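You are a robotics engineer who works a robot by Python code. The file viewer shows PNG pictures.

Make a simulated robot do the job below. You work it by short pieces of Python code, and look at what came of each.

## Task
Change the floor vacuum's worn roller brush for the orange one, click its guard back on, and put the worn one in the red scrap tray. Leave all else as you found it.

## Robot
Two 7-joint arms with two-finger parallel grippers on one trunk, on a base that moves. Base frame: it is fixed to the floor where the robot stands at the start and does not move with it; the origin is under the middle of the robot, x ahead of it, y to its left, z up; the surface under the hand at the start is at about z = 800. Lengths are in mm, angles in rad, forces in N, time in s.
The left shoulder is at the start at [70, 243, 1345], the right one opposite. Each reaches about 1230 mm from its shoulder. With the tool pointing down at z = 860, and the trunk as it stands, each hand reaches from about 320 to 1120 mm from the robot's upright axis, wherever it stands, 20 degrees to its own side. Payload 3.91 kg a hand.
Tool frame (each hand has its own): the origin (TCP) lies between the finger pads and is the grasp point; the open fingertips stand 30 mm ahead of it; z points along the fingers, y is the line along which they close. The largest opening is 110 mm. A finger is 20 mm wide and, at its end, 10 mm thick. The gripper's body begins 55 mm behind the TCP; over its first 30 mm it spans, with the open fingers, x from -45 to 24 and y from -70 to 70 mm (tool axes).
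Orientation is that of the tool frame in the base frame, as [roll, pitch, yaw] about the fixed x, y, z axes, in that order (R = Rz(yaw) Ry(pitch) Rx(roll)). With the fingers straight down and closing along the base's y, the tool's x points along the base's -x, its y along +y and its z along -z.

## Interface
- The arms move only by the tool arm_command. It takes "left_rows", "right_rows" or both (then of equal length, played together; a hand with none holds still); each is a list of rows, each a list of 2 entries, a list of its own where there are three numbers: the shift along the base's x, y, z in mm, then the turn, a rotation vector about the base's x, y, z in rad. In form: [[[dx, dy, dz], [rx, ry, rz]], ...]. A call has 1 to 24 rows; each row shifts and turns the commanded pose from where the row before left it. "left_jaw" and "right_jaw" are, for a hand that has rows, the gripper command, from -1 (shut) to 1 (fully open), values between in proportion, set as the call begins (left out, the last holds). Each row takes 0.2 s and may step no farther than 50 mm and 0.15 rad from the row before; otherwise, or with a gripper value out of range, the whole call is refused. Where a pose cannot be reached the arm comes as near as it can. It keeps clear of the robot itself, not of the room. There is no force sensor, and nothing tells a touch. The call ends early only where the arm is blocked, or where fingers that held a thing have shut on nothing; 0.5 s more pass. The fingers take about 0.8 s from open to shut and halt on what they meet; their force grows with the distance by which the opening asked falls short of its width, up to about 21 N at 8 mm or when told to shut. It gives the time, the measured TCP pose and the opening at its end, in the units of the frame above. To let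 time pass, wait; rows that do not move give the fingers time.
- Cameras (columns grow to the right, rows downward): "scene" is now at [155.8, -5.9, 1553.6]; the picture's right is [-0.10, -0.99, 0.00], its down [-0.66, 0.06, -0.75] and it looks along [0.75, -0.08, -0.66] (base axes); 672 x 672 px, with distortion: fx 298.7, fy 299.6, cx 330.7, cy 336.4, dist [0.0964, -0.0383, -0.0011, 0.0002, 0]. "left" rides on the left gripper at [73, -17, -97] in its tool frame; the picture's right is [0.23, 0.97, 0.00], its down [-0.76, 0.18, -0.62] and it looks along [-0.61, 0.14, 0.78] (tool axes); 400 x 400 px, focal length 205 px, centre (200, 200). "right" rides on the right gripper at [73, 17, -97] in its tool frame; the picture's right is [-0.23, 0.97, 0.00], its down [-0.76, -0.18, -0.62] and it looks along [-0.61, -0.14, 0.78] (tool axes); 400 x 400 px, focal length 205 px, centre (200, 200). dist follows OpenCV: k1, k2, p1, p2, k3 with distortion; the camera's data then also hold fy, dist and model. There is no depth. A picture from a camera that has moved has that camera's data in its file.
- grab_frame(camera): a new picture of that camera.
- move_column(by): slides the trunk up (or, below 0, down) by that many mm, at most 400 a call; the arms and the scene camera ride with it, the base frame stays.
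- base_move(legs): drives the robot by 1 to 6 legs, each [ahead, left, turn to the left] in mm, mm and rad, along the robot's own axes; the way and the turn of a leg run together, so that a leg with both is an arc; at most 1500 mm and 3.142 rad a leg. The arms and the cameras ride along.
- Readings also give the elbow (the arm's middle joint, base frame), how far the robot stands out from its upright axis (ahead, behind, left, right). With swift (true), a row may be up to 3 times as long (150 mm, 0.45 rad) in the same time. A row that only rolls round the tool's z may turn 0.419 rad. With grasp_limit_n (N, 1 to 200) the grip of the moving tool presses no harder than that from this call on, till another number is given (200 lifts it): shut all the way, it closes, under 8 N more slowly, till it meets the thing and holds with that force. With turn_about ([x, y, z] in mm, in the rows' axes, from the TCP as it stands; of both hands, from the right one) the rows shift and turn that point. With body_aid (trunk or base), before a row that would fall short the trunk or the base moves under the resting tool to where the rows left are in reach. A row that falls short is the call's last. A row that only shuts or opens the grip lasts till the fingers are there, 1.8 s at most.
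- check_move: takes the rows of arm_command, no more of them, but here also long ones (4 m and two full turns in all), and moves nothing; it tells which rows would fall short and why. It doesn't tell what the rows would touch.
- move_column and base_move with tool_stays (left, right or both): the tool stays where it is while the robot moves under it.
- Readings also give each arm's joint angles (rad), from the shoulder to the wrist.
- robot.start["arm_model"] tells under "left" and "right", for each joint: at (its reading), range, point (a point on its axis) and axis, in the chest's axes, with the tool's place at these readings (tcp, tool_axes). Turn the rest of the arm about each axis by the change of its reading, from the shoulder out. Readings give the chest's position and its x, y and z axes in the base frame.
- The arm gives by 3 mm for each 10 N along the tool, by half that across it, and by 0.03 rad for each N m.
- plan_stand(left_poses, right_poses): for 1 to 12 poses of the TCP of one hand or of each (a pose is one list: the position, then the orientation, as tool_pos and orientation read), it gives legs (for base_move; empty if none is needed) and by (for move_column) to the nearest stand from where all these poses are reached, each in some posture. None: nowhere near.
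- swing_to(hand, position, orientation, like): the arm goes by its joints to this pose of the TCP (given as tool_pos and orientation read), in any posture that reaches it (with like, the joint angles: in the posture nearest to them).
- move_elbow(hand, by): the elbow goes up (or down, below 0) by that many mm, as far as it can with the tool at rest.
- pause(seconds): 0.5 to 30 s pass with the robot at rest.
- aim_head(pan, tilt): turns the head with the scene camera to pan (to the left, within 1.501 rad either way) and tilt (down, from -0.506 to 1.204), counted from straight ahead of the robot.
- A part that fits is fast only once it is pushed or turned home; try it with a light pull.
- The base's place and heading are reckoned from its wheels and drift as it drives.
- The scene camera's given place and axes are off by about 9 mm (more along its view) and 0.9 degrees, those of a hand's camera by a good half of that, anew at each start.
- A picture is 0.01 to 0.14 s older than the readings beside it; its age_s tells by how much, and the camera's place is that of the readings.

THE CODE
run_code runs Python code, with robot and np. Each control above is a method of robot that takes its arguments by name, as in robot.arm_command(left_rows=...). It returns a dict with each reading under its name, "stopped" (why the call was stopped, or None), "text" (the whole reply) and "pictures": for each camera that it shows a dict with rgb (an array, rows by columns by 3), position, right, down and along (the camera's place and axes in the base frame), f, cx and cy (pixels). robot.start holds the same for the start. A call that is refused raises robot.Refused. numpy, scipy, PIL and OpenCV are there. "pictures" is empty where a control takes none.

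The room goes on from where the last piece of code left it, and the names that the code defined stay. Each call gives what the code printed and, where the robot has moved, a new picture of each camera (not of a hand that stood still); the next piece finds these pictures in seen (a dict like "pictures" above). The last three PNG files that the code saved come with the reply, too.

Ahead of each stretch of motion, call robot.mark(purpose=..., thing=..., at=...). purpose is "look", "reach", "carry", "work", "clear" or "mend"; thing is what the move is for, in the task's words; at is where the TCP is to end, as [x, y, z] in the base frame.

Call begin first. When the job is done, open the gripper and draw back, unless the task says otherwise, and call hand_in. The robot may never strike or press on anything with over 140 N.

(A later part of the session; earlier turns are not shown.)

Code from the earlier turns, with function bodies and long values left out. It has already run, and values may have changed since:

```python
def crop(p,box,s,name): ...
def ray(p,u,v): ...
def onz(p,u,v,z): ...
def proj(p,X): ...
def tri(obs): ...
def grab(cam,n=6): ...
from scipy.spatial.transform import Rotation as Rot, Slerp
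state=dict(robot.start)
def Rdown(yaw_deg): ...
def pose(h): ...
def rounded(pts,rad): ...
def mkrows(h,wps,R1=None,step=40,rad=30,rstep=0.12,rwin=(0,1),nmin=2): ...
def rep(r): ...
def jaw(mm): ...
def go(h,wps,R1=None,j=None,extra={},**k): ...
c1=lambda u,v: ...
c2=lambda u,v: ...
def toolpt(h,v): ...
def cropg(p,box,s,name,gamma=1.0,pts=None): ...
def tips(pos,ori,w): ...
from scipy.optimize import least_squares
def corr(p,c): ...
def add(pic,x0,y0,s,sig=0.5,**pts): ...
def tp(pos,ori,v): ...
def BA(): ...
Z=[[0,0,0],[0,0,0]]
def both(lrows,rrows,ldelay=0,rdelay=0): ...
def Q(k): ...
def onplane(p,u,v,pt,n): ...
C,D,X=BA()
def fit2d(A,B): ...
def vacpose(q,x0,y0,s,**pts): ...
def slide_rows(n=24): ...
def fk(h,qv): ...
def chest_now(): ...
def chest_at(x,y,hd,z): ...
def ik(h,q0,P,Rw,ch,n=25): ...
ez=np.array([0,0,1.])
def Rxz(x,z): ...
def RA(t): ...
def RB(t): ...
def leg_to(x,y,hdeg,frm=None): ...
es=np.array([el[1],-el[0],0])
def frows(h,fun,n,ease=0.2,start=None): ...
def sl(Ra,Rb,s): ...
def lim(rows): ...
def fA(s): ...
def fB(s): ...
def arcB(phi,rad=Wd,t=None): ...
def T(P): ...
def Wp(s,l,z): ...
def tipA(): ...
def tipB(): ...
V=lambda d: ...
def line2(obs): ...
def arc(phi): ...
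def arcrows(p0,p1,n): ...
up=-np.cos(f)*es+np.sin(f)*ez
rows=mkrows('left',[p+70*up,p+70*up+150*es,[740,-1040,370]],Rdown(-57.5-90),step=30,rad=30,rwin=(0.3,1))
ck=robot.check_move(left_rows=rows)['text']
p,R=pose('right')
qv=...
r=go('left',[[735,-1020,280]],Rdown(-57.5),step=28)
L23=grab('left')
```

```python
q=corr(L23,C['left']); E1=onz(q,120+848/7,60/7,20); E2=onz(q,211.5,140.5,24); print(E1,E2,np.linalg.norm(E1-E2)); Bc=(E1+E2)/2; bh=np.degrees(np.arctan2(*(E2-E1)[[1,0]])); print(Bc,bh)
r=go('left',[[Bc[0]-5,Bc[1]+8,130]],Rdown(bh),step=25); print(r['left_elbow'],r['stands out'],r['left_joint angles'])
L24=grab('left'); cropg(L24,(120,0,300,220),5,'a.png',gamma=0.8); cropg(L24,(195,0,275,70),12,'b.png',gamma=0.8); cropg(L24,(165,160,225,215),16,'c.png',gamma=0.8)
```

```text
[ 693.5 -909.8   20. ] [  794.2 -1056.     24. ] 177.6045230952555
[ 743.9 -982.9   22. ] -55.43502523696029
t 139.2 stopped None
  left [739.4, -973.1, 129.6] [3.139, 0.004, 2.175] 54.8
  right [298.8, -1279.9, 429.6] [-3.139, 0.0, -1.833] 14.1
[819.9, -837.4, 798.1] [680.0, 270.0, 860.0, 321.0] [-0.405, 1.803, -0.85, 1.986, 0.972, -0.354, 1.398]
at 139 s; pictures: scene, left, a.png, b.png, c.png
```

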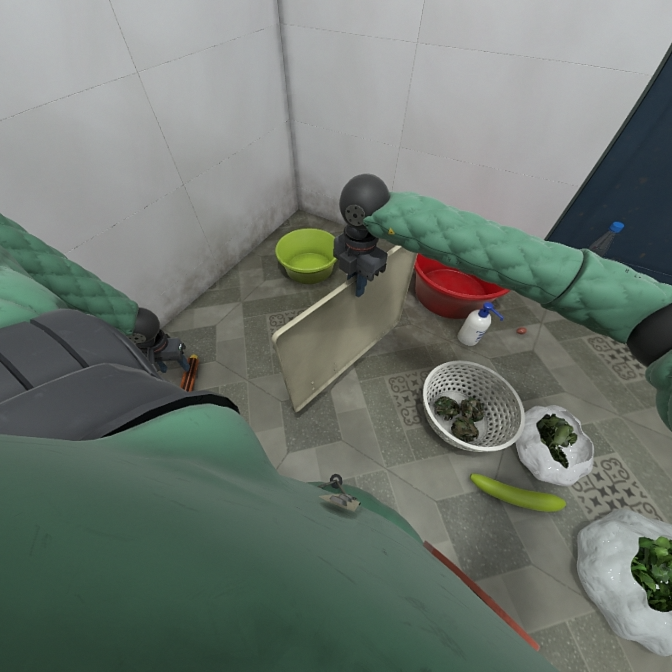

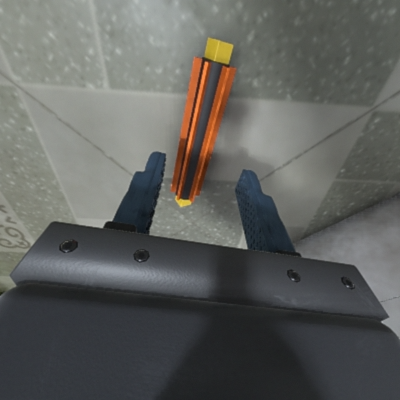

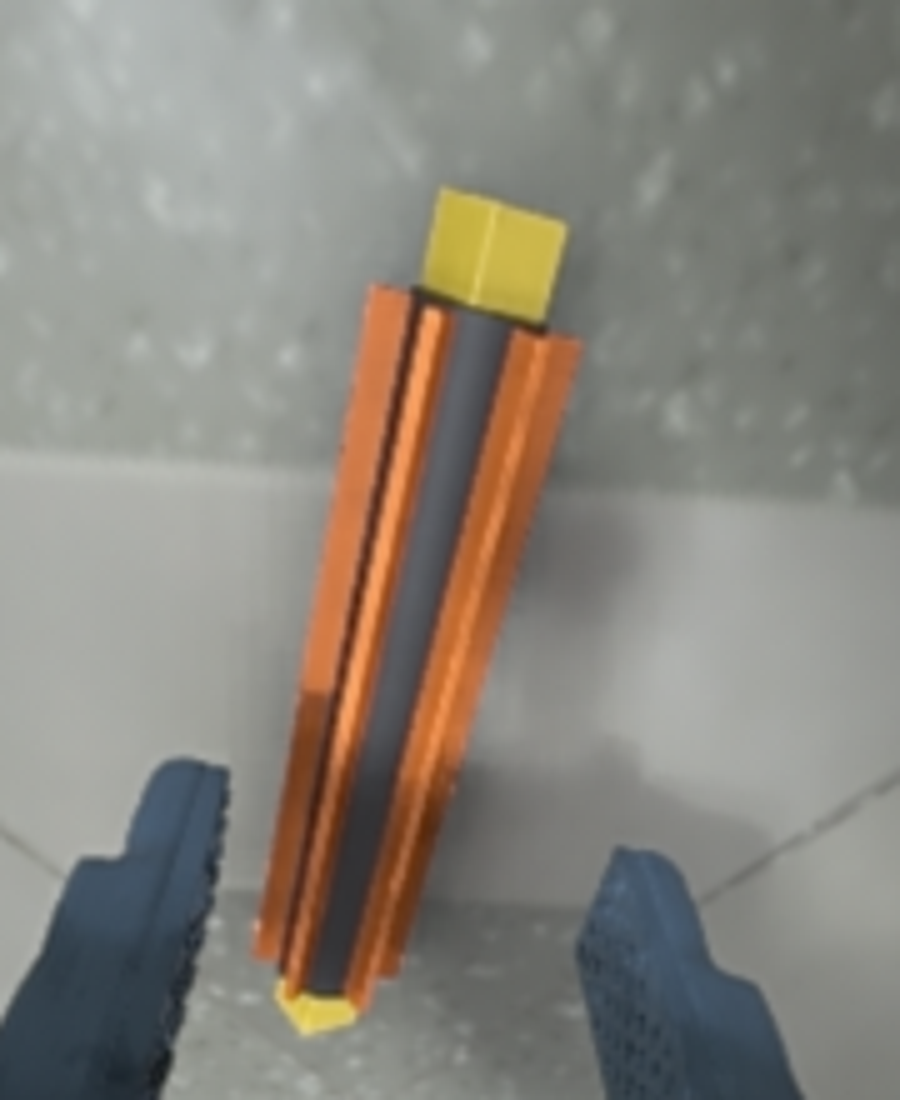

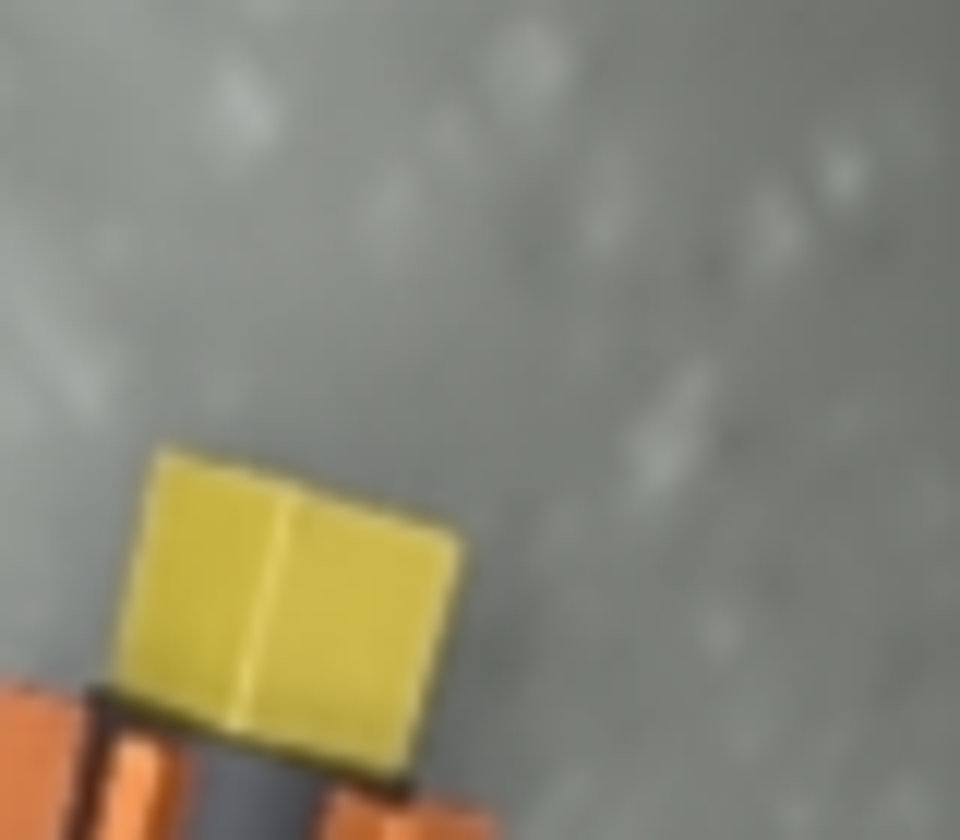

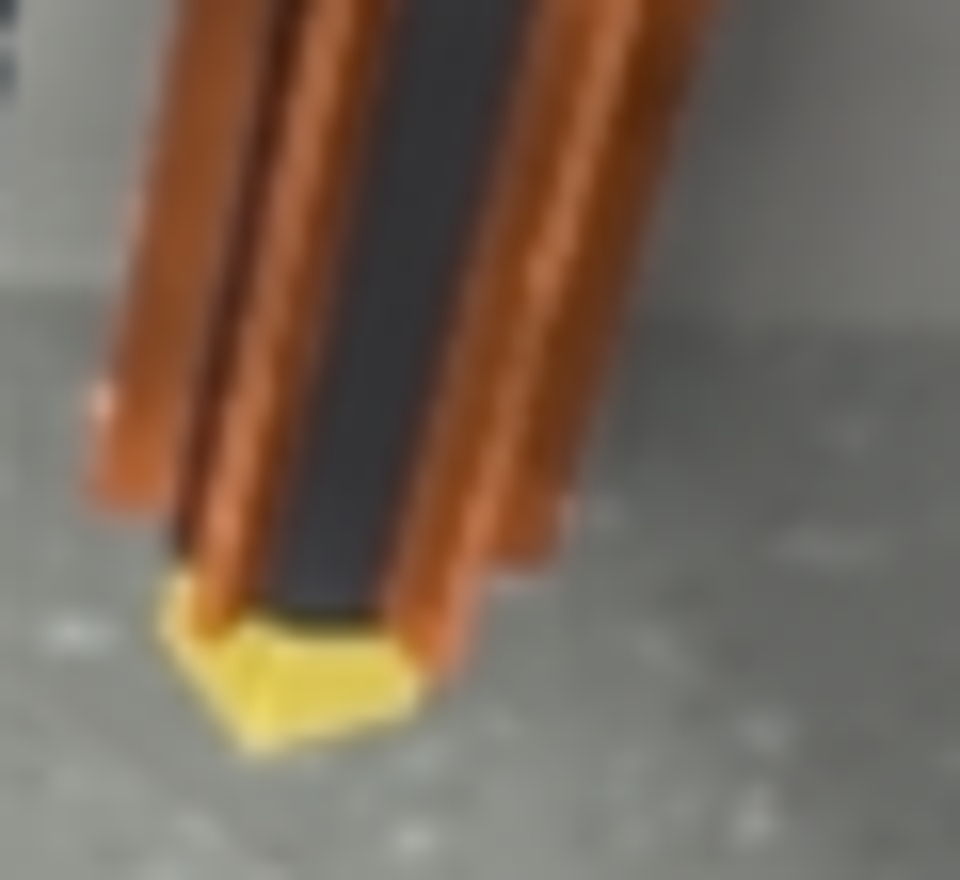

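```python
def brushpts(x,ax_=None):
    c=np.array(x[:3]); h,rho,a,pit=np.radians(x[3]),np.radians(x[4]),x[5],np.radians(x[6])
    e1=-np.array([np.cos(h),np.sin(h),0]); e2=np.array([-np.sin(h),np.cos(h),0]); e3=ez
    e1,e3=e1*np.cos(pit)+ez*np.sin(pit),ez*np.cos(pit)-e1*np.sin(pit)
    def P(l,r,t): t=rho+np.radians(t); return c+l*e1+r*(np.sin(t)*e2+np.cos(t)*e3)
    return P
q=corr(L24,C['left'])
b=lambda u,v:(195+u/12,v/12); c_=lambda u,v:(165+u/16,160+v/16); a_=lambda u,v:(120+u/5,v/5)
OB=[((1,'o',-135),b(157,441)),((1,'o',-45),b(293,481)),((1,'o',45),b(467,536)),((1,'i',-45),b(233,733)),((1,'i',-135),b(105,683)),((1,'i',45),b(410,783)),
    ((-1,'o',-45),c_(252,760)),((-1,'o',45),c_(420,712)),((-1,'o',-135),c_(152,628)),
    ((1,'f',-120),a_(370,283)),((1,'f',60),a_(583,338)),((1,'f',-60),a_(430,307)),((1,'f',0),a_(541,338)),((-1,'f',-120),c_(80,510)),((-1,'f',60),c_(558,568)),((-1,'f',-60),c_(207,645)),((-1,'f',0),c_(442,688))]
def res(x):
    P=brushpts(x); r=[]
    for (s,k,t),uv in OB:
        l,rad=dict(o=(x[7],x[5]/2**.5),i=(x[8],x[5]/2**.5),f=(x[9],x[10]))[k]
        r+=list(proj(q,P(s*l,rad,t))[0]-uv)
    return np.r_[r,(x[2]-17)*2,x[6]*2]
s=least_squares(res,[744,-983,17,-55.4,32,15,0,87.5,74.5,73,18.5]); print(s.x,s.fun); BX=s.x
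```

```text
[ 745.  -983.2   17.   -55.6   32.6   16.2   -0.    88.6   74.4   73.4
   19.2] [-0.5  0.  -0.5  0.   0.2 -0.  -0.3  0.2 -0.2  0.1 -0.4 -0.6 -0.  -0.2
 -0.   0.4  0.6  0.4  0.3 -0.3 -0.   0.4  0.4  0.   1.   0.1  0.5 -0.7
 -0.4  0.2 -0.6  0.1 -0.1 -0.3 -0.  -0. ]
at 139 s; pictures: none, as the robot has not moved
```

```python
h=np.radians(BX[3]); e1=-np.array([np.cos(h),np.sin(h),0]); e2=np.array([-np.sin(h),np.cos(h),0]); t=np.radians(30); nrm=np.sin(t)*e2+np.cos(t)*ez
RG=Rxz(e1,-nrm); Bc=np.array([BX[0],BX[1],17.])
rows=mkrows('left',[Bc+80*nrm,Bc+58*nrm],RG,step=14,rad=15,rstep=0.08,rwin=(0,0.8))
ck=robot.check_move(left_rows=rows+[[(-30*nrm).tolist(),[0,0,0]]])['text']; print(ck, ik('left',state['left_joint angles'],Bc+28*nrm,RG,chest_now()))
```

```text
every row is in reach (array([-1.2,  1.7, -0.2,  1.6,  0.6,  0.4,  1.8]), array([ 824.5, -846.6,  712.5]), array([ 834.5, -974.7,  228.6]), np.float64(76.84202114605917))
at 139 s; pictures: scene
```

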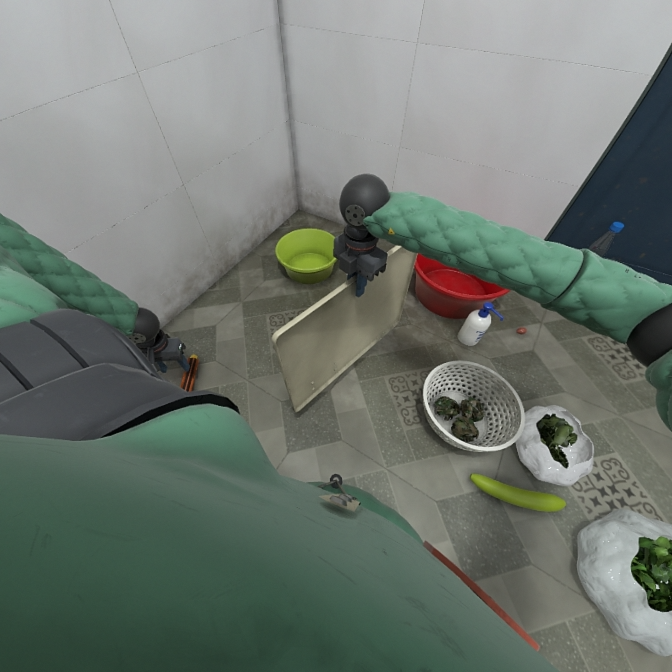

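```python
robot.mark(purpose='mend',thing='orange roller brush',at=(Bc+28*nrm).tolist())
k=len(rows)//2
r=rep(robot.arm_command(left_rows=rows[:k],left_jaw=jaw(44))); print(r['left_elbow'],r['stands out'],r['left_joint angles'])
if r['left_elbow'][1]<-720 and r['stands out'][2]<905:
    r=rep(robot.arm_command(left_rows=rows[k:])); print(r['left_elbow'],r['stands out'],r['left_joint angles'])
L25=grab('left'); P=brushpts(BX); q=corr(L25,C['left'])
cropg(L25,(110,0,310,250),4.5,'a.png',gamma=0.8,pts=proj(q,[P(s*88.6,11.4,t) for s in(1,-1) for t in(-45,45)]+[P(s*73.4,19,t) for s in(1,-1) for t in(-60,0,60)])); print(Bc+58*nrm)
```

```text
t 141.6 stopped None
  left [762.1, -967.0, 104.3] [-2.854, 0.001, 2.175] 43.9
  right [298.8, -1280.0, 429.5] [-3.139, 0.0, -1.833] 14.1
[796.1, -942.9, 795.2] [680.0, 270.0, 853.0, 321.0] [-0.99, 1.941, -0.567, 1.836, 1.192, 0.271, 1.292]
t 143.2 stopped None
  left [767.6, -967.9, 65.8] [-2.615, -0.003, 2.176] 43.9
  right [298.9, -1279.9, 429.3] [-3.139, 0.0, -1.834] 14.1
[823.3, -863.0, 735.8] [680.0, 270.0, 879.0, 321.0] [-1.028, 1.754, -0.449, 1.676, 0.686, 0.457, 1.676]
[ 768.9 -966.8   67.2]
at 143 s; pictures: scene, left, a.png
```

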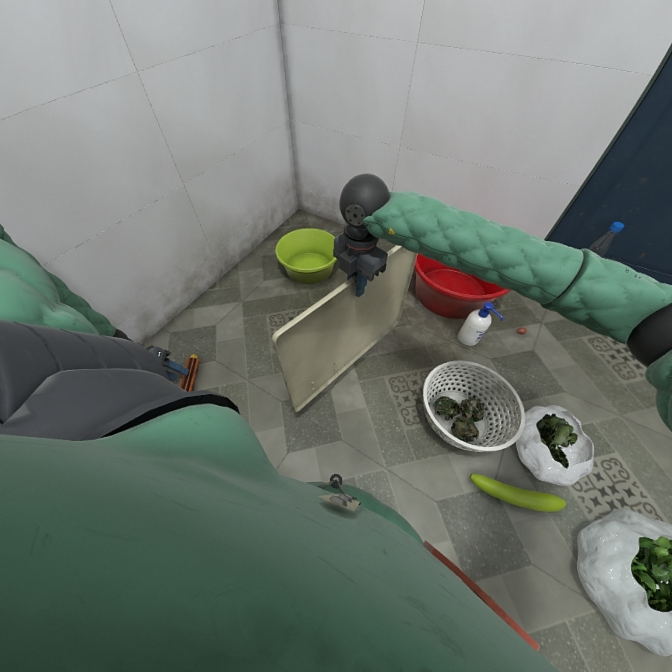

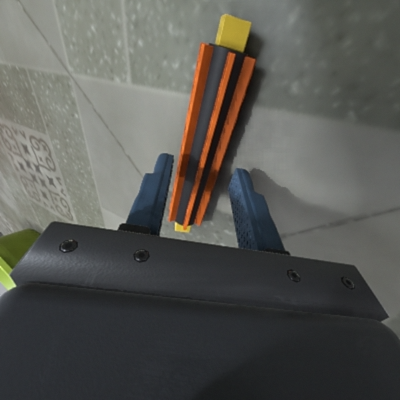

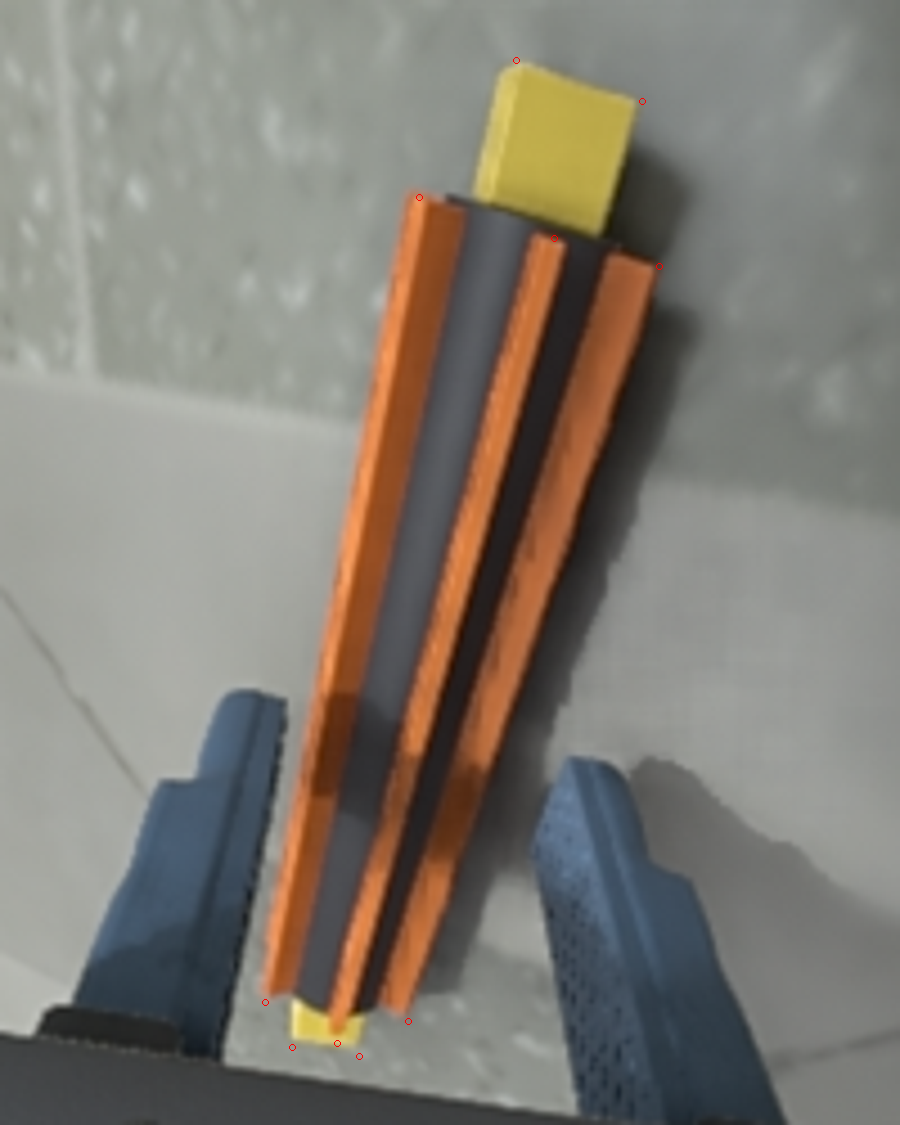

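```python
ty=RG.apply([0,1,0])
r=go('left',[Bc+26.5*nrm-1.2*ty],step=7); p,R=pose('left'); print(R.inv().apply(Bc-p),r['left_elbow'])
L26=grab('left',4); cropg(L26,(110,0,310,250),4.5,'a.png',gamma=0.8)
r=rep(robot.arm_command(left_rows=[Z],left_jaw=-1)); p,R=pose('left'); print(R.inv().apply(Bc-p))
L27=grab('left'); cropg(L27,(110,0,310,250),4.5,'b.png',gamma=0.8)
```

```text
t 144.9 stopped None
  left [756.4, -976.5, 40.9] [-2.617, -0.002, 2.175] 43.5
  right [298.8, -1279.9, 429.6] [-3.139, -0.001, -1.834] 14.1
[ 0.9  0.6 27.3] [827.2, -810.7, 700.9]
t 145.9 stopped None
  left [756.1, -976.8, 40.7] [-2.621, -0.001, 2.171] 36.8
  right [298.8, -1279.9, 429.6] [-3.139, -0.001, -1.834] 14.1
[ 1.   0.7 26.9]
at 146 s; pictures: scene, left, a.png, b.png
```

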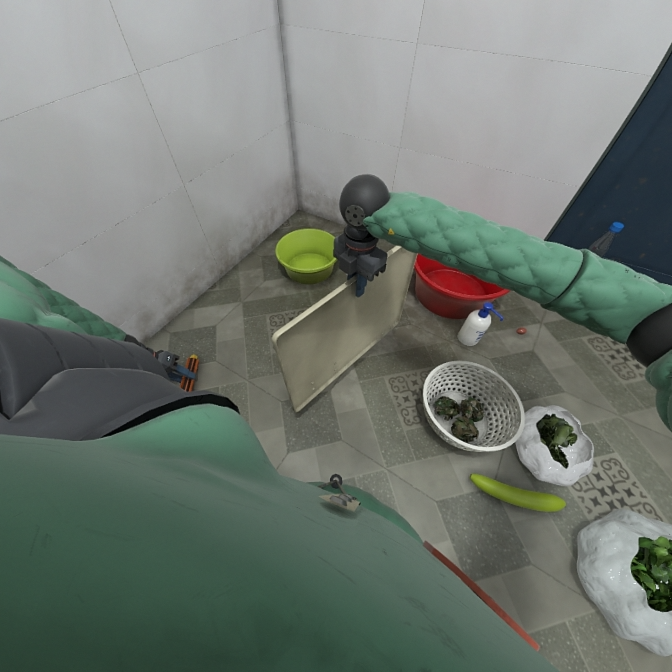

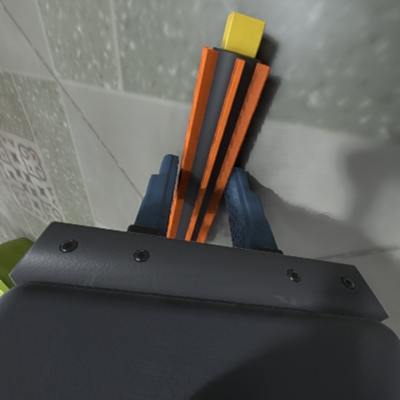

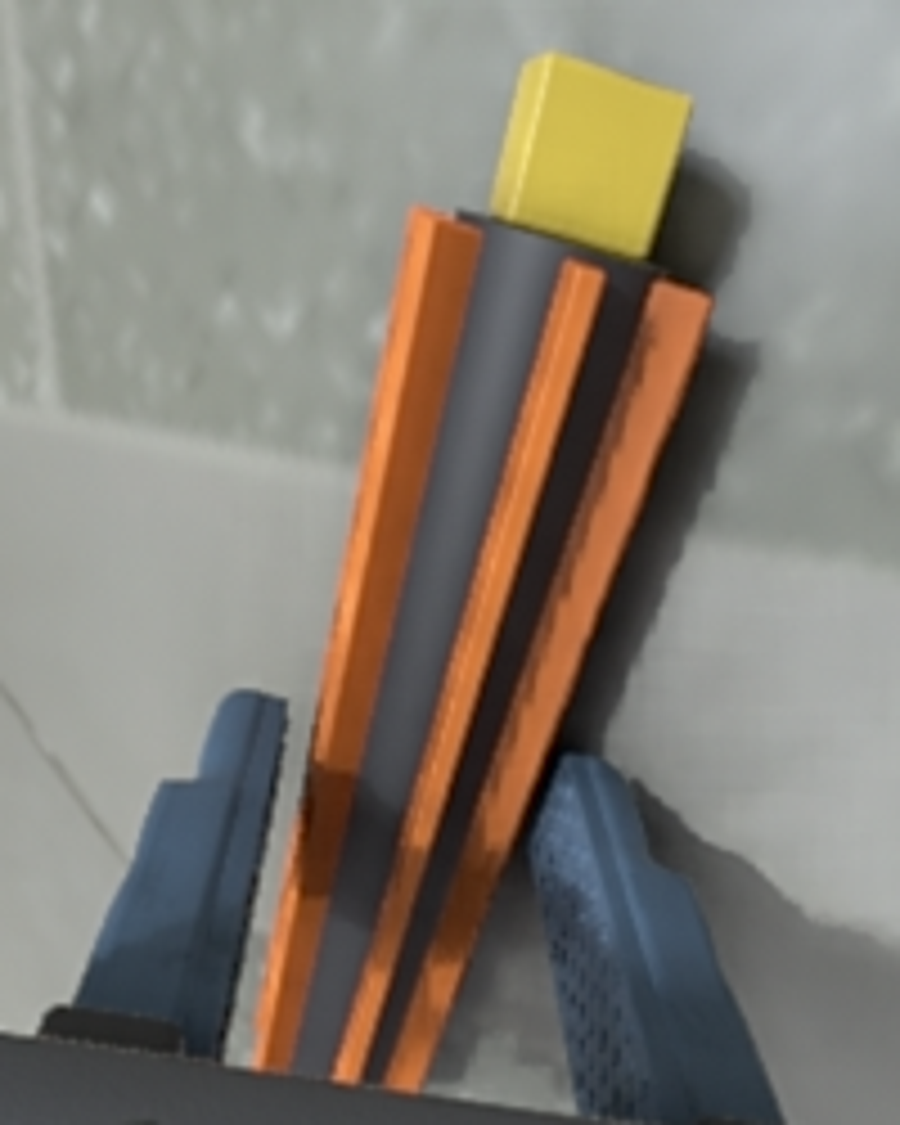

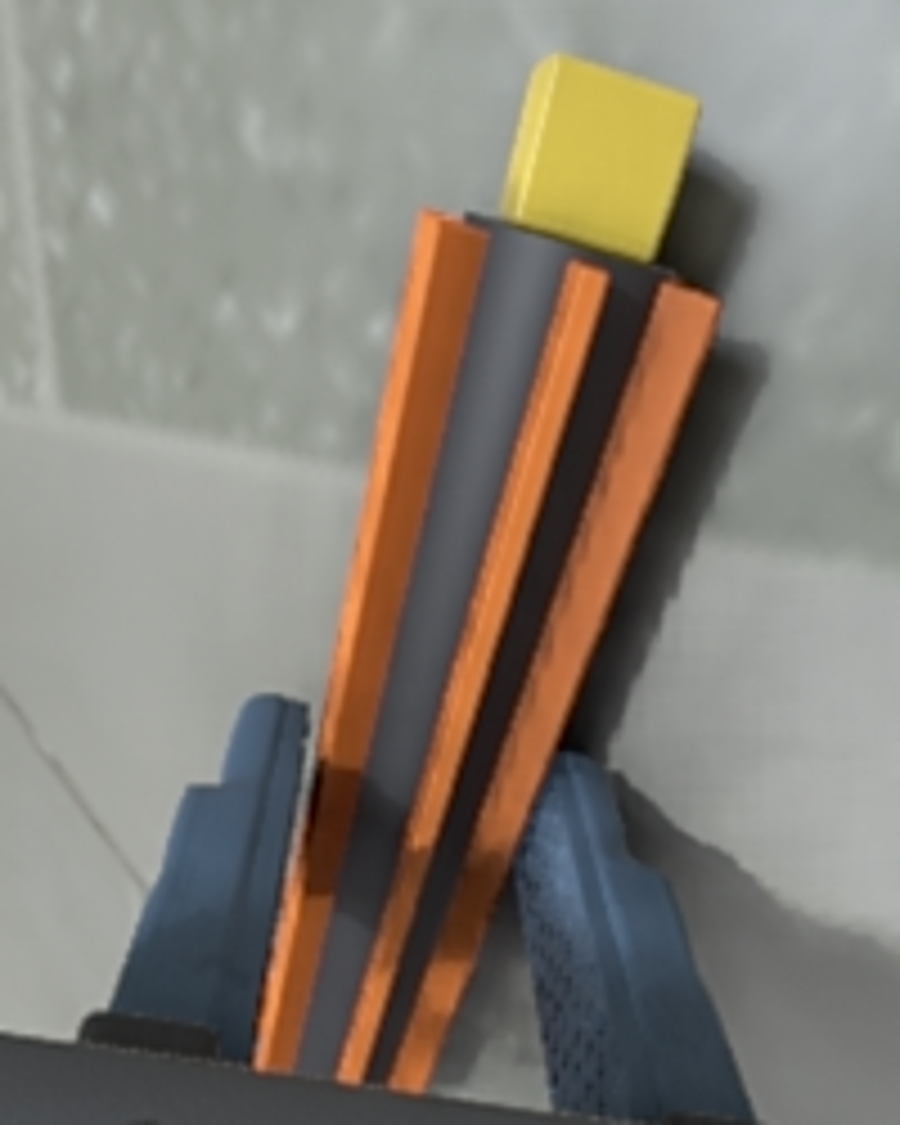

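```python
robot.mark(purpose='mend',thing='orange roller brush',at=[730,-1000,520])
r=go('left',[[750,-982,80],[730,-1005,120]],step=15); print(r['left_elbow'])
if state['left_opening']>34:
    r=rep(robot.move_column(by=400)); print(r['text'])
L28=grab('left',4); cropg(L28,(110,0,310,250),4.5,'b.png',gamma=0.8)
```

```text
t 148.2 stopped None
  left [729.3, -1003.4, 121.5] [-2.623, -0.003, 2.171] 36.8
  right [299.0, -1279.9, 429.6] [-3.139, -0.001, -1.834] 14.1
[816.9, -866.6, 787.1]
t 153.6 stopped None
  left [730.6, -1003.2, 520.6] [-2.623, -0.003, 2.171] 36.8
  right [299.6, -1282.2, 830.6] [-3.139, 0.0, -1.834] 14.1
t: 153.6
left_tool_pos: [730.6, -1003.2, 520.6]
left_orientation: [-2.623, -0.003, 2.171]
left_opening: 36.8
left_joint angles: [-0.672, 1.813, -0.714, 1.831, 0.642, 0.356, 1.747]
left_elbow: [817.8, -865.2, 1185.3]
right_tool_pos: [299.6, -1282.2, 830.6]
right_orientation: [-3.139, 0.0, -1.834]
right_opening: 14.1
right_joint angles: [1.272, 0.072, -1.461, 1.784, -1.857, 1.709, 1.929]
right_elbow: [-202.6, -1284.7, 967.5]
trunk travel left (down, up): [-567.0, 373.0]
robot x, y, heading: [48.0, -697.4, -1.577]
stands out: [682.0, 270.0, 864.0, 319.0]
chest position: [52.2, -708.0, 1120.1]
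chest axes: [[-0.0091, -0.9999, -0.0075], [0.9999, -0.009, -0.0063], [0.0062, -0.0076, 1.0]]
head pan, tilt: [0.55, 0.948]
at 154 s; pictures: scene, right, left, b.png
```

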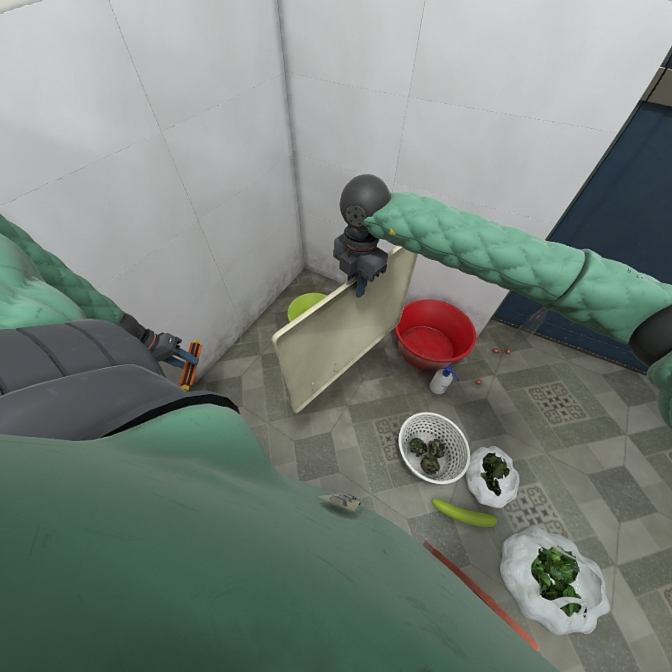

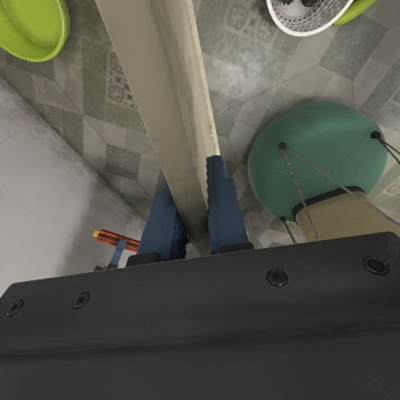

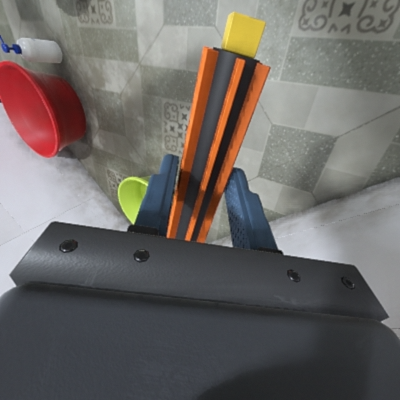

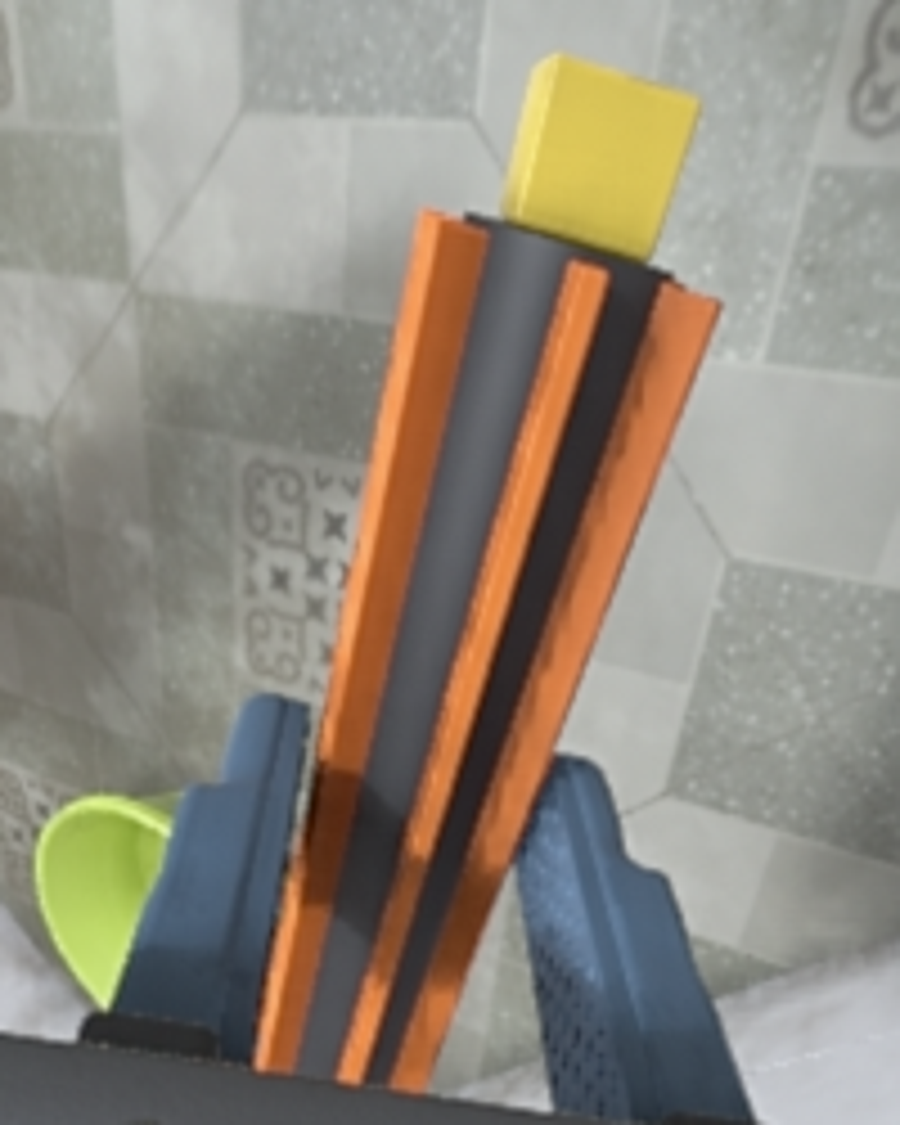

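```python
a=both(mkrows('left',[[600,-1200,640],[328,-1297,760]],Rdown(-178),step=35,rad=100,rstep=0.12),mkrows('right',[[-152,-1297,900]],Rdown(-180),step=25,rstep=0.09))
ck=robot.check_move(**a)['text']; print(len(a['left_rows']),lim(a['left_rows']),lim(a['right_rows']),ck)
robot.mark(purpose='mend',thing='fallen cream tray and orange roller brush',at=[-152,-1297,900])
if 'every' in ck:
    r=rep(robot.arm_command(**a)); print(r['text'])
```

```text
23 (np.float64(30.7), np.float64(0.117)) (np.float64(22.2), np.float64(0.089)) every row is in reach
t 159.5 stopped None
  left [327.5, -1298.1, 762.6] [3.141, 0.003, 0.038] 36.8
  right [-152.8, -1293.8, 900.1] [3.138, -0.003, -0.001] 14.1
t: 159.5
left_tool_pos: [327.5, -1298.1, 762.6]
left_orientation: [3.141, 0.003, 0.038]
left_opening: 36.8
left_joint angles: [-0.925, 2.525, 0.318, 2.185, -1.536, 0.613, 2.827]
left_elbow: [587.5, -1151.6, 1362.0]
right_tool_pos: [-152.8, -1293.8, 900.1]
right_orientation: [3.138, -0.003, -0.001]
right_opening: 14.1
right_joint angles: [1.396, 0.949, -1.426, 2.243, -1.658, 1.628, -0.298]
right_elbow: [-617.2, -1101.7, 1067.2]
left joints allow a turn about the tool's z of: [5.76, -0.175]
right joints allow a turn about the tool's z of: [3.316, -2.618]
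trunk travel left (down, up): [-567.0, 373.0]
robot x, y, heading: [48.0, -697.4, -1.577]
stands out: [659.0, 270.0, 640.0, 744.0]
chest position: [45.9, -708.0, 1121.1]
chest axes: [[-0.009, -0.9999, -0.009], [1.0, -0.009, 0.0004], [-0.0005, -0.009, 1.0]]
head pan, tilt: [0.55, 0.948]
at 159 s; pictures: scene, right, left
```

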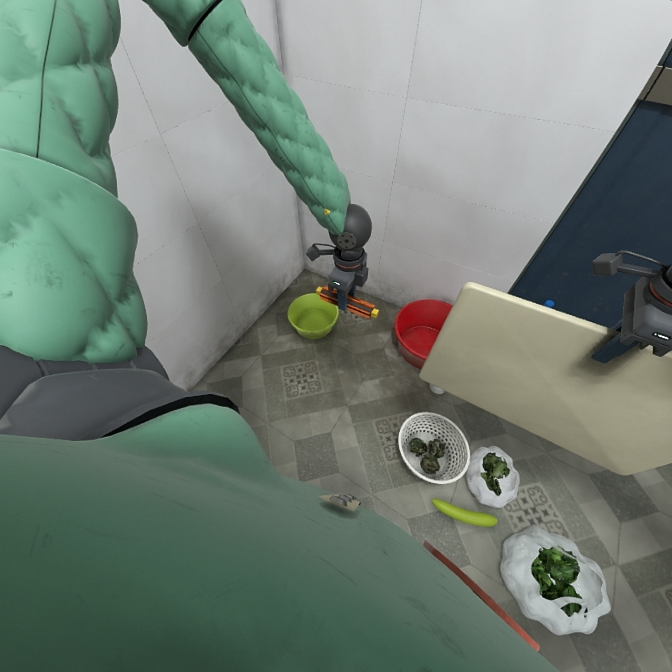

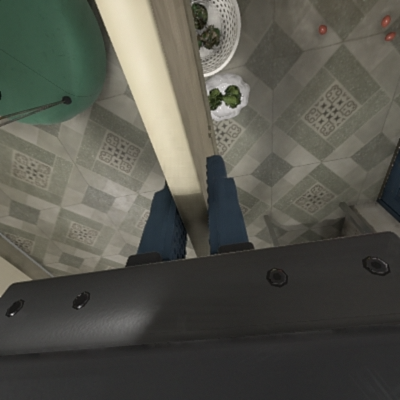

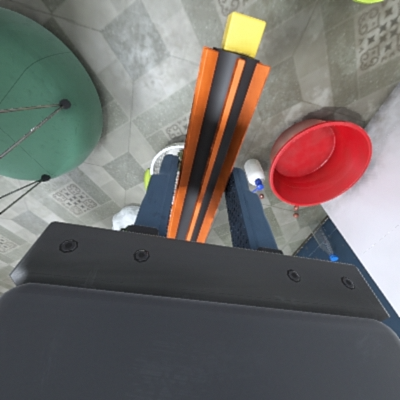

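```python
r=rep(robot.move_elbow(hand='left',by=-400)); print(r['left_elbow'],r['left_joint angles'],r['stands out'])
r=rep(robot.move_column(by=320)); print(r['left_elbow'],r['right_elbow'],r['chest position'])
```

```text
t 161.0 stopped None
  left [327.8, -1298.3, 762.0] [3.141, 0.005, 0.038] 36.8
  right [-152.3, -1293.8, 900.1] [3.138, -0.003, -0.001] 14.1
[699.1, -1105.6, 1241.2] [-1.14, 2.234, 0.668, 2.185, -1.679, 0.963, 2.81] [658.0, 270.0, 752.0, 744.0]
t 165.4 stopped None
  left [328.5, -1298.4, 1079.3] [3.141, 0.005, 0.038] 36.8
  right [-152.6, -1295.9, 1220.4] [3.138, -0.003, -0.001] 14.1
[699.6, -1102.2, 1558.7] [-619.0, -1104.5, 1389.2] [46.9, -712.6, 1439.6]
at 165 s; pictures: scene, right, left
```

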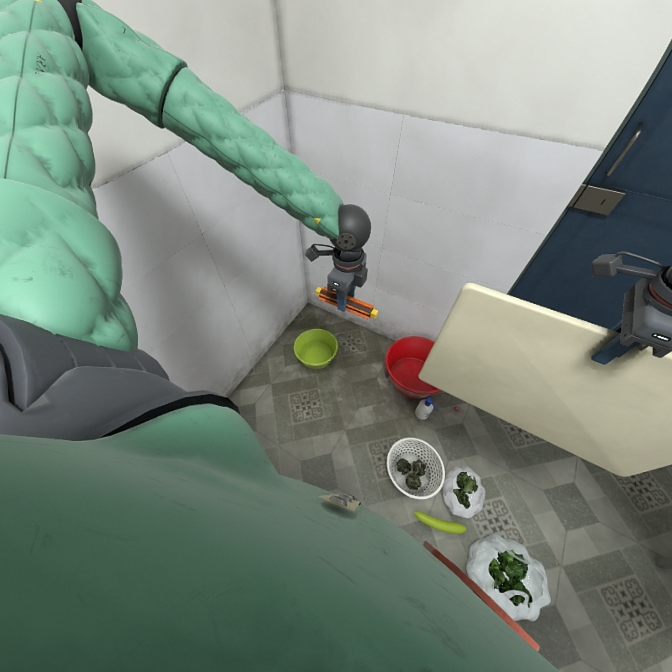

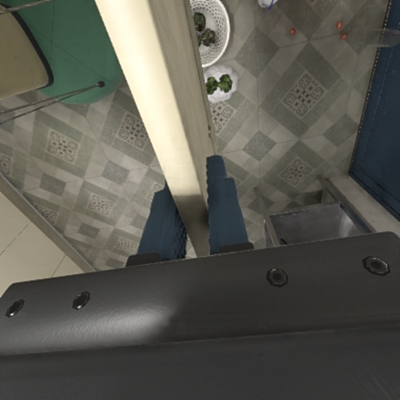

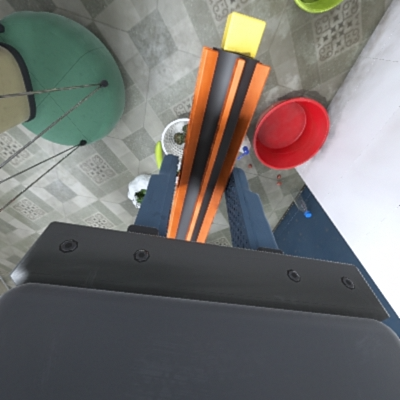

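```python
ch=chest_now(); tgt=np.array([360,-1290,1100.])
qn,e,w,err=ik('left',[0.915,0.965,-1.037,2.313,1.279,-1.778,-0.319],tgt,Rdown(-178),ch); print(qn.round(2).tolist(),e,err)
q0=np.array(state['left_joint angles'])
for s in np.linspace(0,1,9):
    p,R,pts,_=fk('left',q0+(qn-q0)*s); print(ch[1]@p+ch[0],(ch[1]@R[:,2]).round(2).tolist(),ch[1]@pts[3]+ch[0])
```

```text
[0.83, 1.12, -1.04, 2.19, 1.24, -1.62, -0.55] [ 757.4 -985.7 1277.4] 1.2710574864626038e-13
[  326.3 -1292.1  1086.5] [-0.0, -0.01, -1.0] [  695.6 -1107.8  1561.6]
[  352.6 -1296.2  1138.5] [-0.37, -0.06, -0.93] [  744.1 -1020.1  1593.6]
[  383.2 -1328.9  1201.8] [-0.62, -0.35, -0.7] [ 782.4 -934.1 1587.9]
[  442.2 -1369.1  1253.6] [-0.57, -0.7, -0.43] [ 809.3 -864.4 1548.7]
[  515.  -1393.5  1262.9] [-0.29, -0.91, -0.28] [ 823.8 -822.7 1485.8]
[  556.8 -1396.   1219.1] [0.0, -0.92, -0.38] [ 825.6 -816.  1412.7]
[  533.1 -1380.2  1149.7] [0.11, -0.75, -0.66] [ 814.6 -845.1 1344.7]
[  452.3 -1345.   1100.5] [0.04, -0.42, -0.91] [ 791.5 -905.1 1295.9]
[  360. -1290.  1100.] [0.0, -0.0, -1.0] [ 757.4 -985.7 1277.4]
at 165 s; pictures: none, as the robot has not moved
```

```python
robot.mark(purpose='mend',thing='orange roller brush',at=tgt.tolist())
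try:
    r=rep(robot.swing_to(hand='left',position=tgt.tolist(),orientation=Rdown(-178).as_euler('xyz').tolist(),like=qn.tolist())); print(r['text'])
except robot.Refused as e: print('refused',e)
```

```text
refused it found no way there; nothing moved
at 165 s; pictures: scene
```

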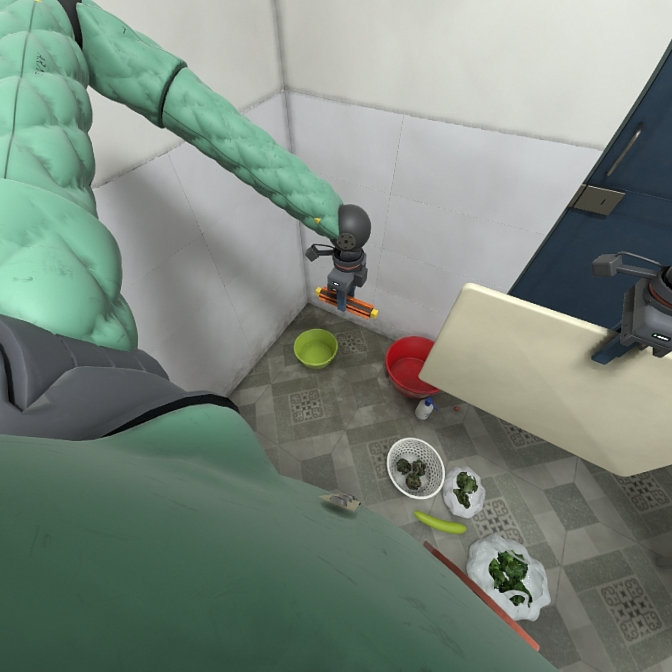

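```python
qf=qn.copy(); qf[4]-=np.pi; qf[5]*=-1; qf[6]+=np.pi
for s in np.linspace(0,1,5):
    p,R,pts,_=fk('left',q0+(qf-q0)*s); print(ch[1]@p+ch[0],(ch[1]@R[:,2]).round(2).tolist())
try:
    r=rep(robot.swing_to(hand='left',position=tgt.tolist(),orientation=Rdown(-178).as_euler('xyz').tolist(),like=qf.tolist())); print(r['text'])
except robot.Refused as e: print('refused',e)
```

```text
[  326.3 -1292.1  1086.5] [-0.0, -0.01, -1.0]
[  532.6 -1272.1  1148.1] [0.17, -0.05, -0.98]
[  592.3 -1222.7  1127.6] [0.12, -0.02, -0.99]
[  511.5 -1235.7  1084.2] [-0.01, 0.01, -1.0]
[  359.9 -1289.9  1099.9] [-0.0, -0.0, -1.0]
t 174.3 stopped None
  left [360.5, -1290.6, 1099.5] [3.142, 0.0, 0.038] 36.8
  right [-150.7, -1294.3, 1221.0] [3.138, -0.003, -0.001] 14.1
t: 174.3
left_tool_pos: [360.5, -1290.6, 1099.5]
left_orientation: [3.142, 0.0, 0.038]
left_opening: 36.8
left_joint angles: [0.805, 1.122, -1.004, 2.211, -1.909, 1.635, 2.604]
left_elbow: [759.2, -977.7, 1275.9]
right_tool_pos: [-150.7, -1294.3, 1221.0]
right_orientation: [3.138, -0.003, -0.001]
right_opening: 14.1
right_joint angles: [1.407, 0.951, -1.436, 2.246, -1.656, 1.623, -0.295]
right_elbow: [-619.1, -1102.4, 1390.9]
trunk travel left (down, up): [-887.0, 53.0]
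robot x, y, heading: [48.0, -697.4, -1.577]
stands out: [654.0, 270.0, 809.0, 743.0]
chest position: [45.9, -710.6, 1441.1]
chest axes: [[-0.009, -0.9999, -0.0083], [1.0, -0.009, -0.0006], [0.0006, -0.0083, 1.0]]
head pan, tilt: [0.55, 0.948]
at 174 s; pictures: scene, left
```

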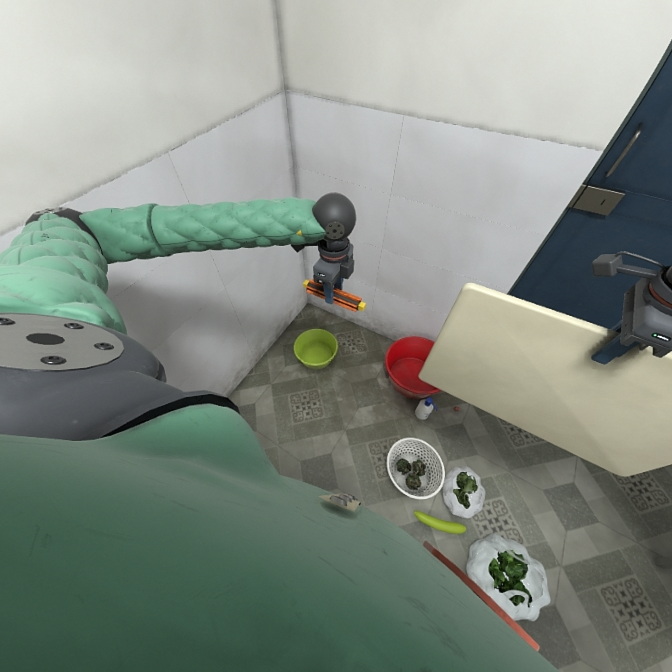

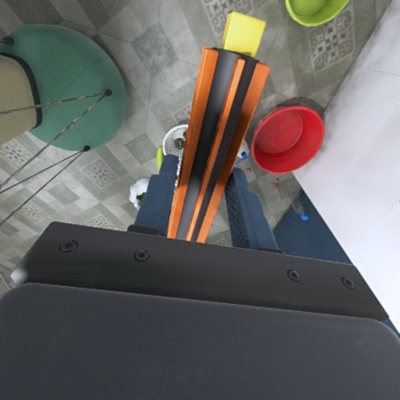

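```python
robot.mark(purpose='mend',thing='fallen cream tray',at=[350,-350,1220])
h0=state['robot x, y, heading'][2]
legs=[leg_to(-220,-280,np.degrees(h0)),leg_to(-250,-120,2,frm=[-220,-280,h0])]; print(legs)
r=rep(robot.base_move(legs=legs))
r=rep(robot.aim_head(pan=0.1,tilt=0.72)); print(r['text'])
S21=grab('scene'); cropg(S21,(100,300,500,560),3,'a.png')
```

```text
[[-415.7293943343904, -270.5842395380059, -2.220446049250313e-16], [-148.589085842323, 104.82825581515212, 1.6119065850398866]]
t 181.5 stopped None
  left [343.3, 187.3, 1100.3] [3.141, 0.0, 1.616] 36.8
  right [350.4, -324.5, 1220.8] [3.139, -0.004, 1.58] 14.1
t 182.8 stopped None
  left [343.3, 187.3, 1099.8] [-3.14, 0.0, 1.616] 36.8
  right [352.0, -324.5, 1222.0] [3.139, -0.004, 1.578] 14.1
t: 182.8
left_tool_pos: [343.3, 187.3, 1099.8]
left_orientation: [-3.14, 0.0, 1.616]
left_opening: 36.8
left_joint angles: [0.805, 1.121, -1.004, 2.213, -1.909, 1.637, 2.606]
left_elbow: [26.6, 582.5, 1273.1]
right_tool_pos: [352.0, -324.5, 1222.0]
right_orientation: [3.139, -0.004, 1.578]
right_opening: 14.1
right_joint angles: [1.407, 0.951, -1.436, 2.246, -1.656, 1.623, -0.295]
right_elbow: [162.9, -793.8, 1390.4]
trunk travel left (down, up): [-886.0, 54.0]
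robot x, y, heading: [-246.5, -131.7, -0.002]
stands out: [654.0, 270.0, 809.0, 743.0]
chest position: [-234.1, -129.7, 1440.4]
chest axes: [[1.0, -0.0015, -0.0083], [0.0015, 1.0, -0.0006], [0.0083, 0.0006, 1.0]]
head pan, tilt: [0.101, 0.719]
at 183 s; pictures: scene, right, left, a.png
```

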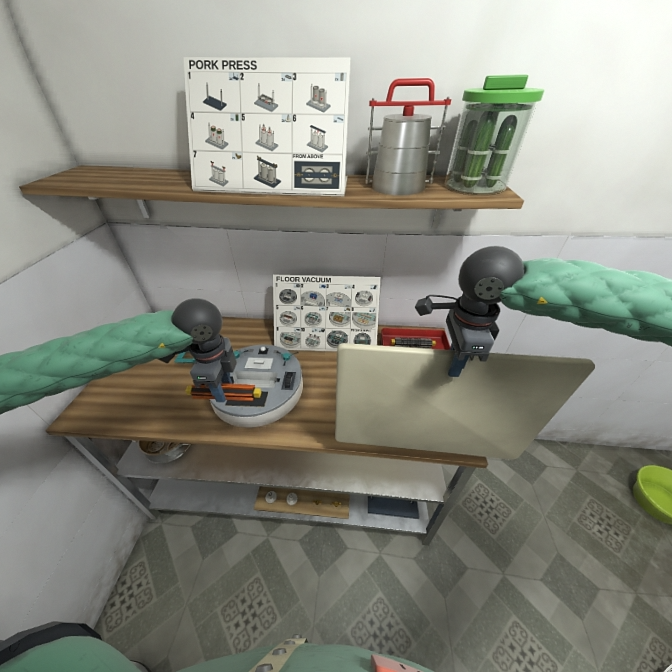

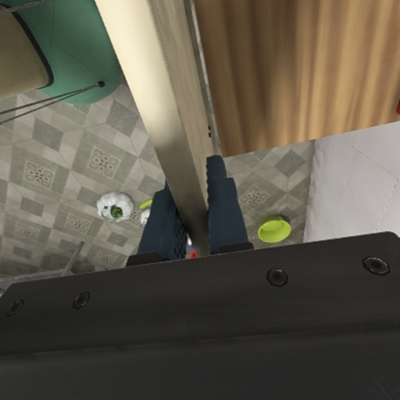

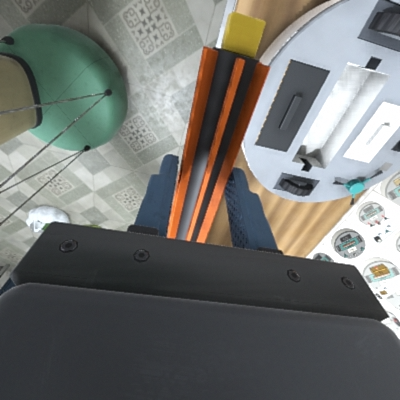

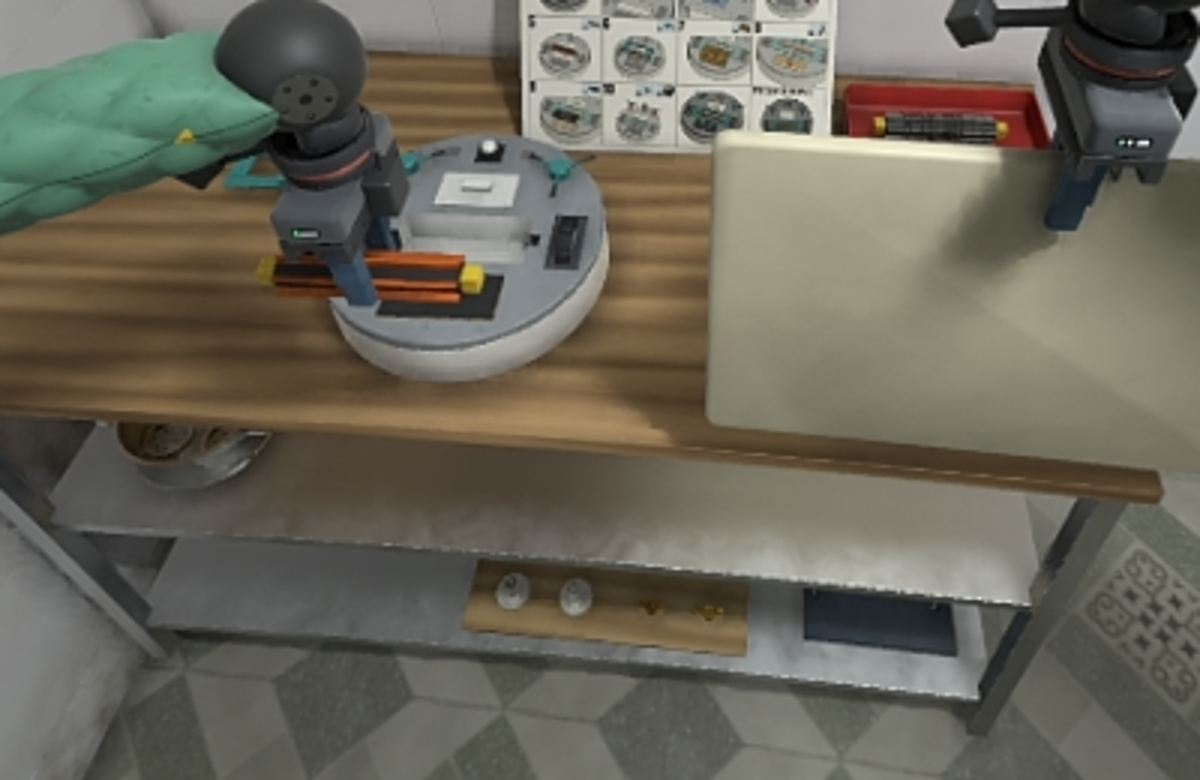

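```python
q=corr(S21,C['scene']); print('corner',onz(q,100+1157/3,300+475/3,800),'edge',onz(q,100+0,300+411/3,800),onz(q,100+600/3,300+443/3,800),'red',onz(q,100+847/3,300+86/3,839),onz(q,100+1035/3,300+90/3,839))
vacpose(q,100,300,3,wh1=(434,204),wh2=(513,207),wh3=(520,175),wh4=(445,173),dk3=(377,315),dk4=(493,319),dk2=(503,276),wr_fo=(588,216),wr_no=(578,270))
print('tray',[onplane(q,u,v,[345,0,0],np.array([1.,0,0])) for u,v in [(337,347),(596,364),(335,441),(518,459)]])
L29=grab('left'); cropg(L29,(230,0,400,210),5,'a.png')
def Rlay(t,yaw=0):
    t=np.radians(t); return Rot.from_euler('z',np.radians(yaw))*Rxz([0,1,0],[np.sin(t),0,-np.cos(t)])
def lay(t,F=(690,-222,801.5),yaw=0): R=Rlay(t,yaw); return np.array(F)-R.apply([0,-7,349]),R
p0,R0_=pose('right'); p1,R1_=lay(35)
r1=frows('right',lambda s:(p0+(p1-p0)*[s,min(1,s*1.3),s**2.2],sl(R0_,R1_,s)),10); r2=frows('right',lambda s:lay(35+55*s),12,start=lay(35))
print(robot.check_move(right_rows=r1+r2+[[[-70,0,0],[0,0,0]],[[120,0,0],[0,0,0]]])['text'])
```

```text
corner [ 387.8 -516.5  800. ] edge [349.8 639.8 800. ] [362.4  24.6 800. ] red [ 904.6 -235.6  839. ] [ 918.4 -493.5  839. ]
turn 0.35 bay [554.9 214. ] err [0.3 2.  0.6 1.2 2.2 1.8 2.7 1.  0.7]
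tray [array([ 345. ,  -87. , 1241.9]), array([ 345. , -555.6, 1240.8]), array([345. , -83.3, 885.3]), array([ 345. , -554.6,  890.1])]
right hand would fall short: row 15, 16, 17, 18, 19, 20, 21, 22, 23, 24 (row 15: joint 3, 5 at its end (1 is at the shoulder); short by 25.0 mm and 0.07 rad; another posture of the arm reaches the last pose; with body_aid the robot looks for a place from which the rows are in reach)
at 183 s; pictures: scene, a.png
```

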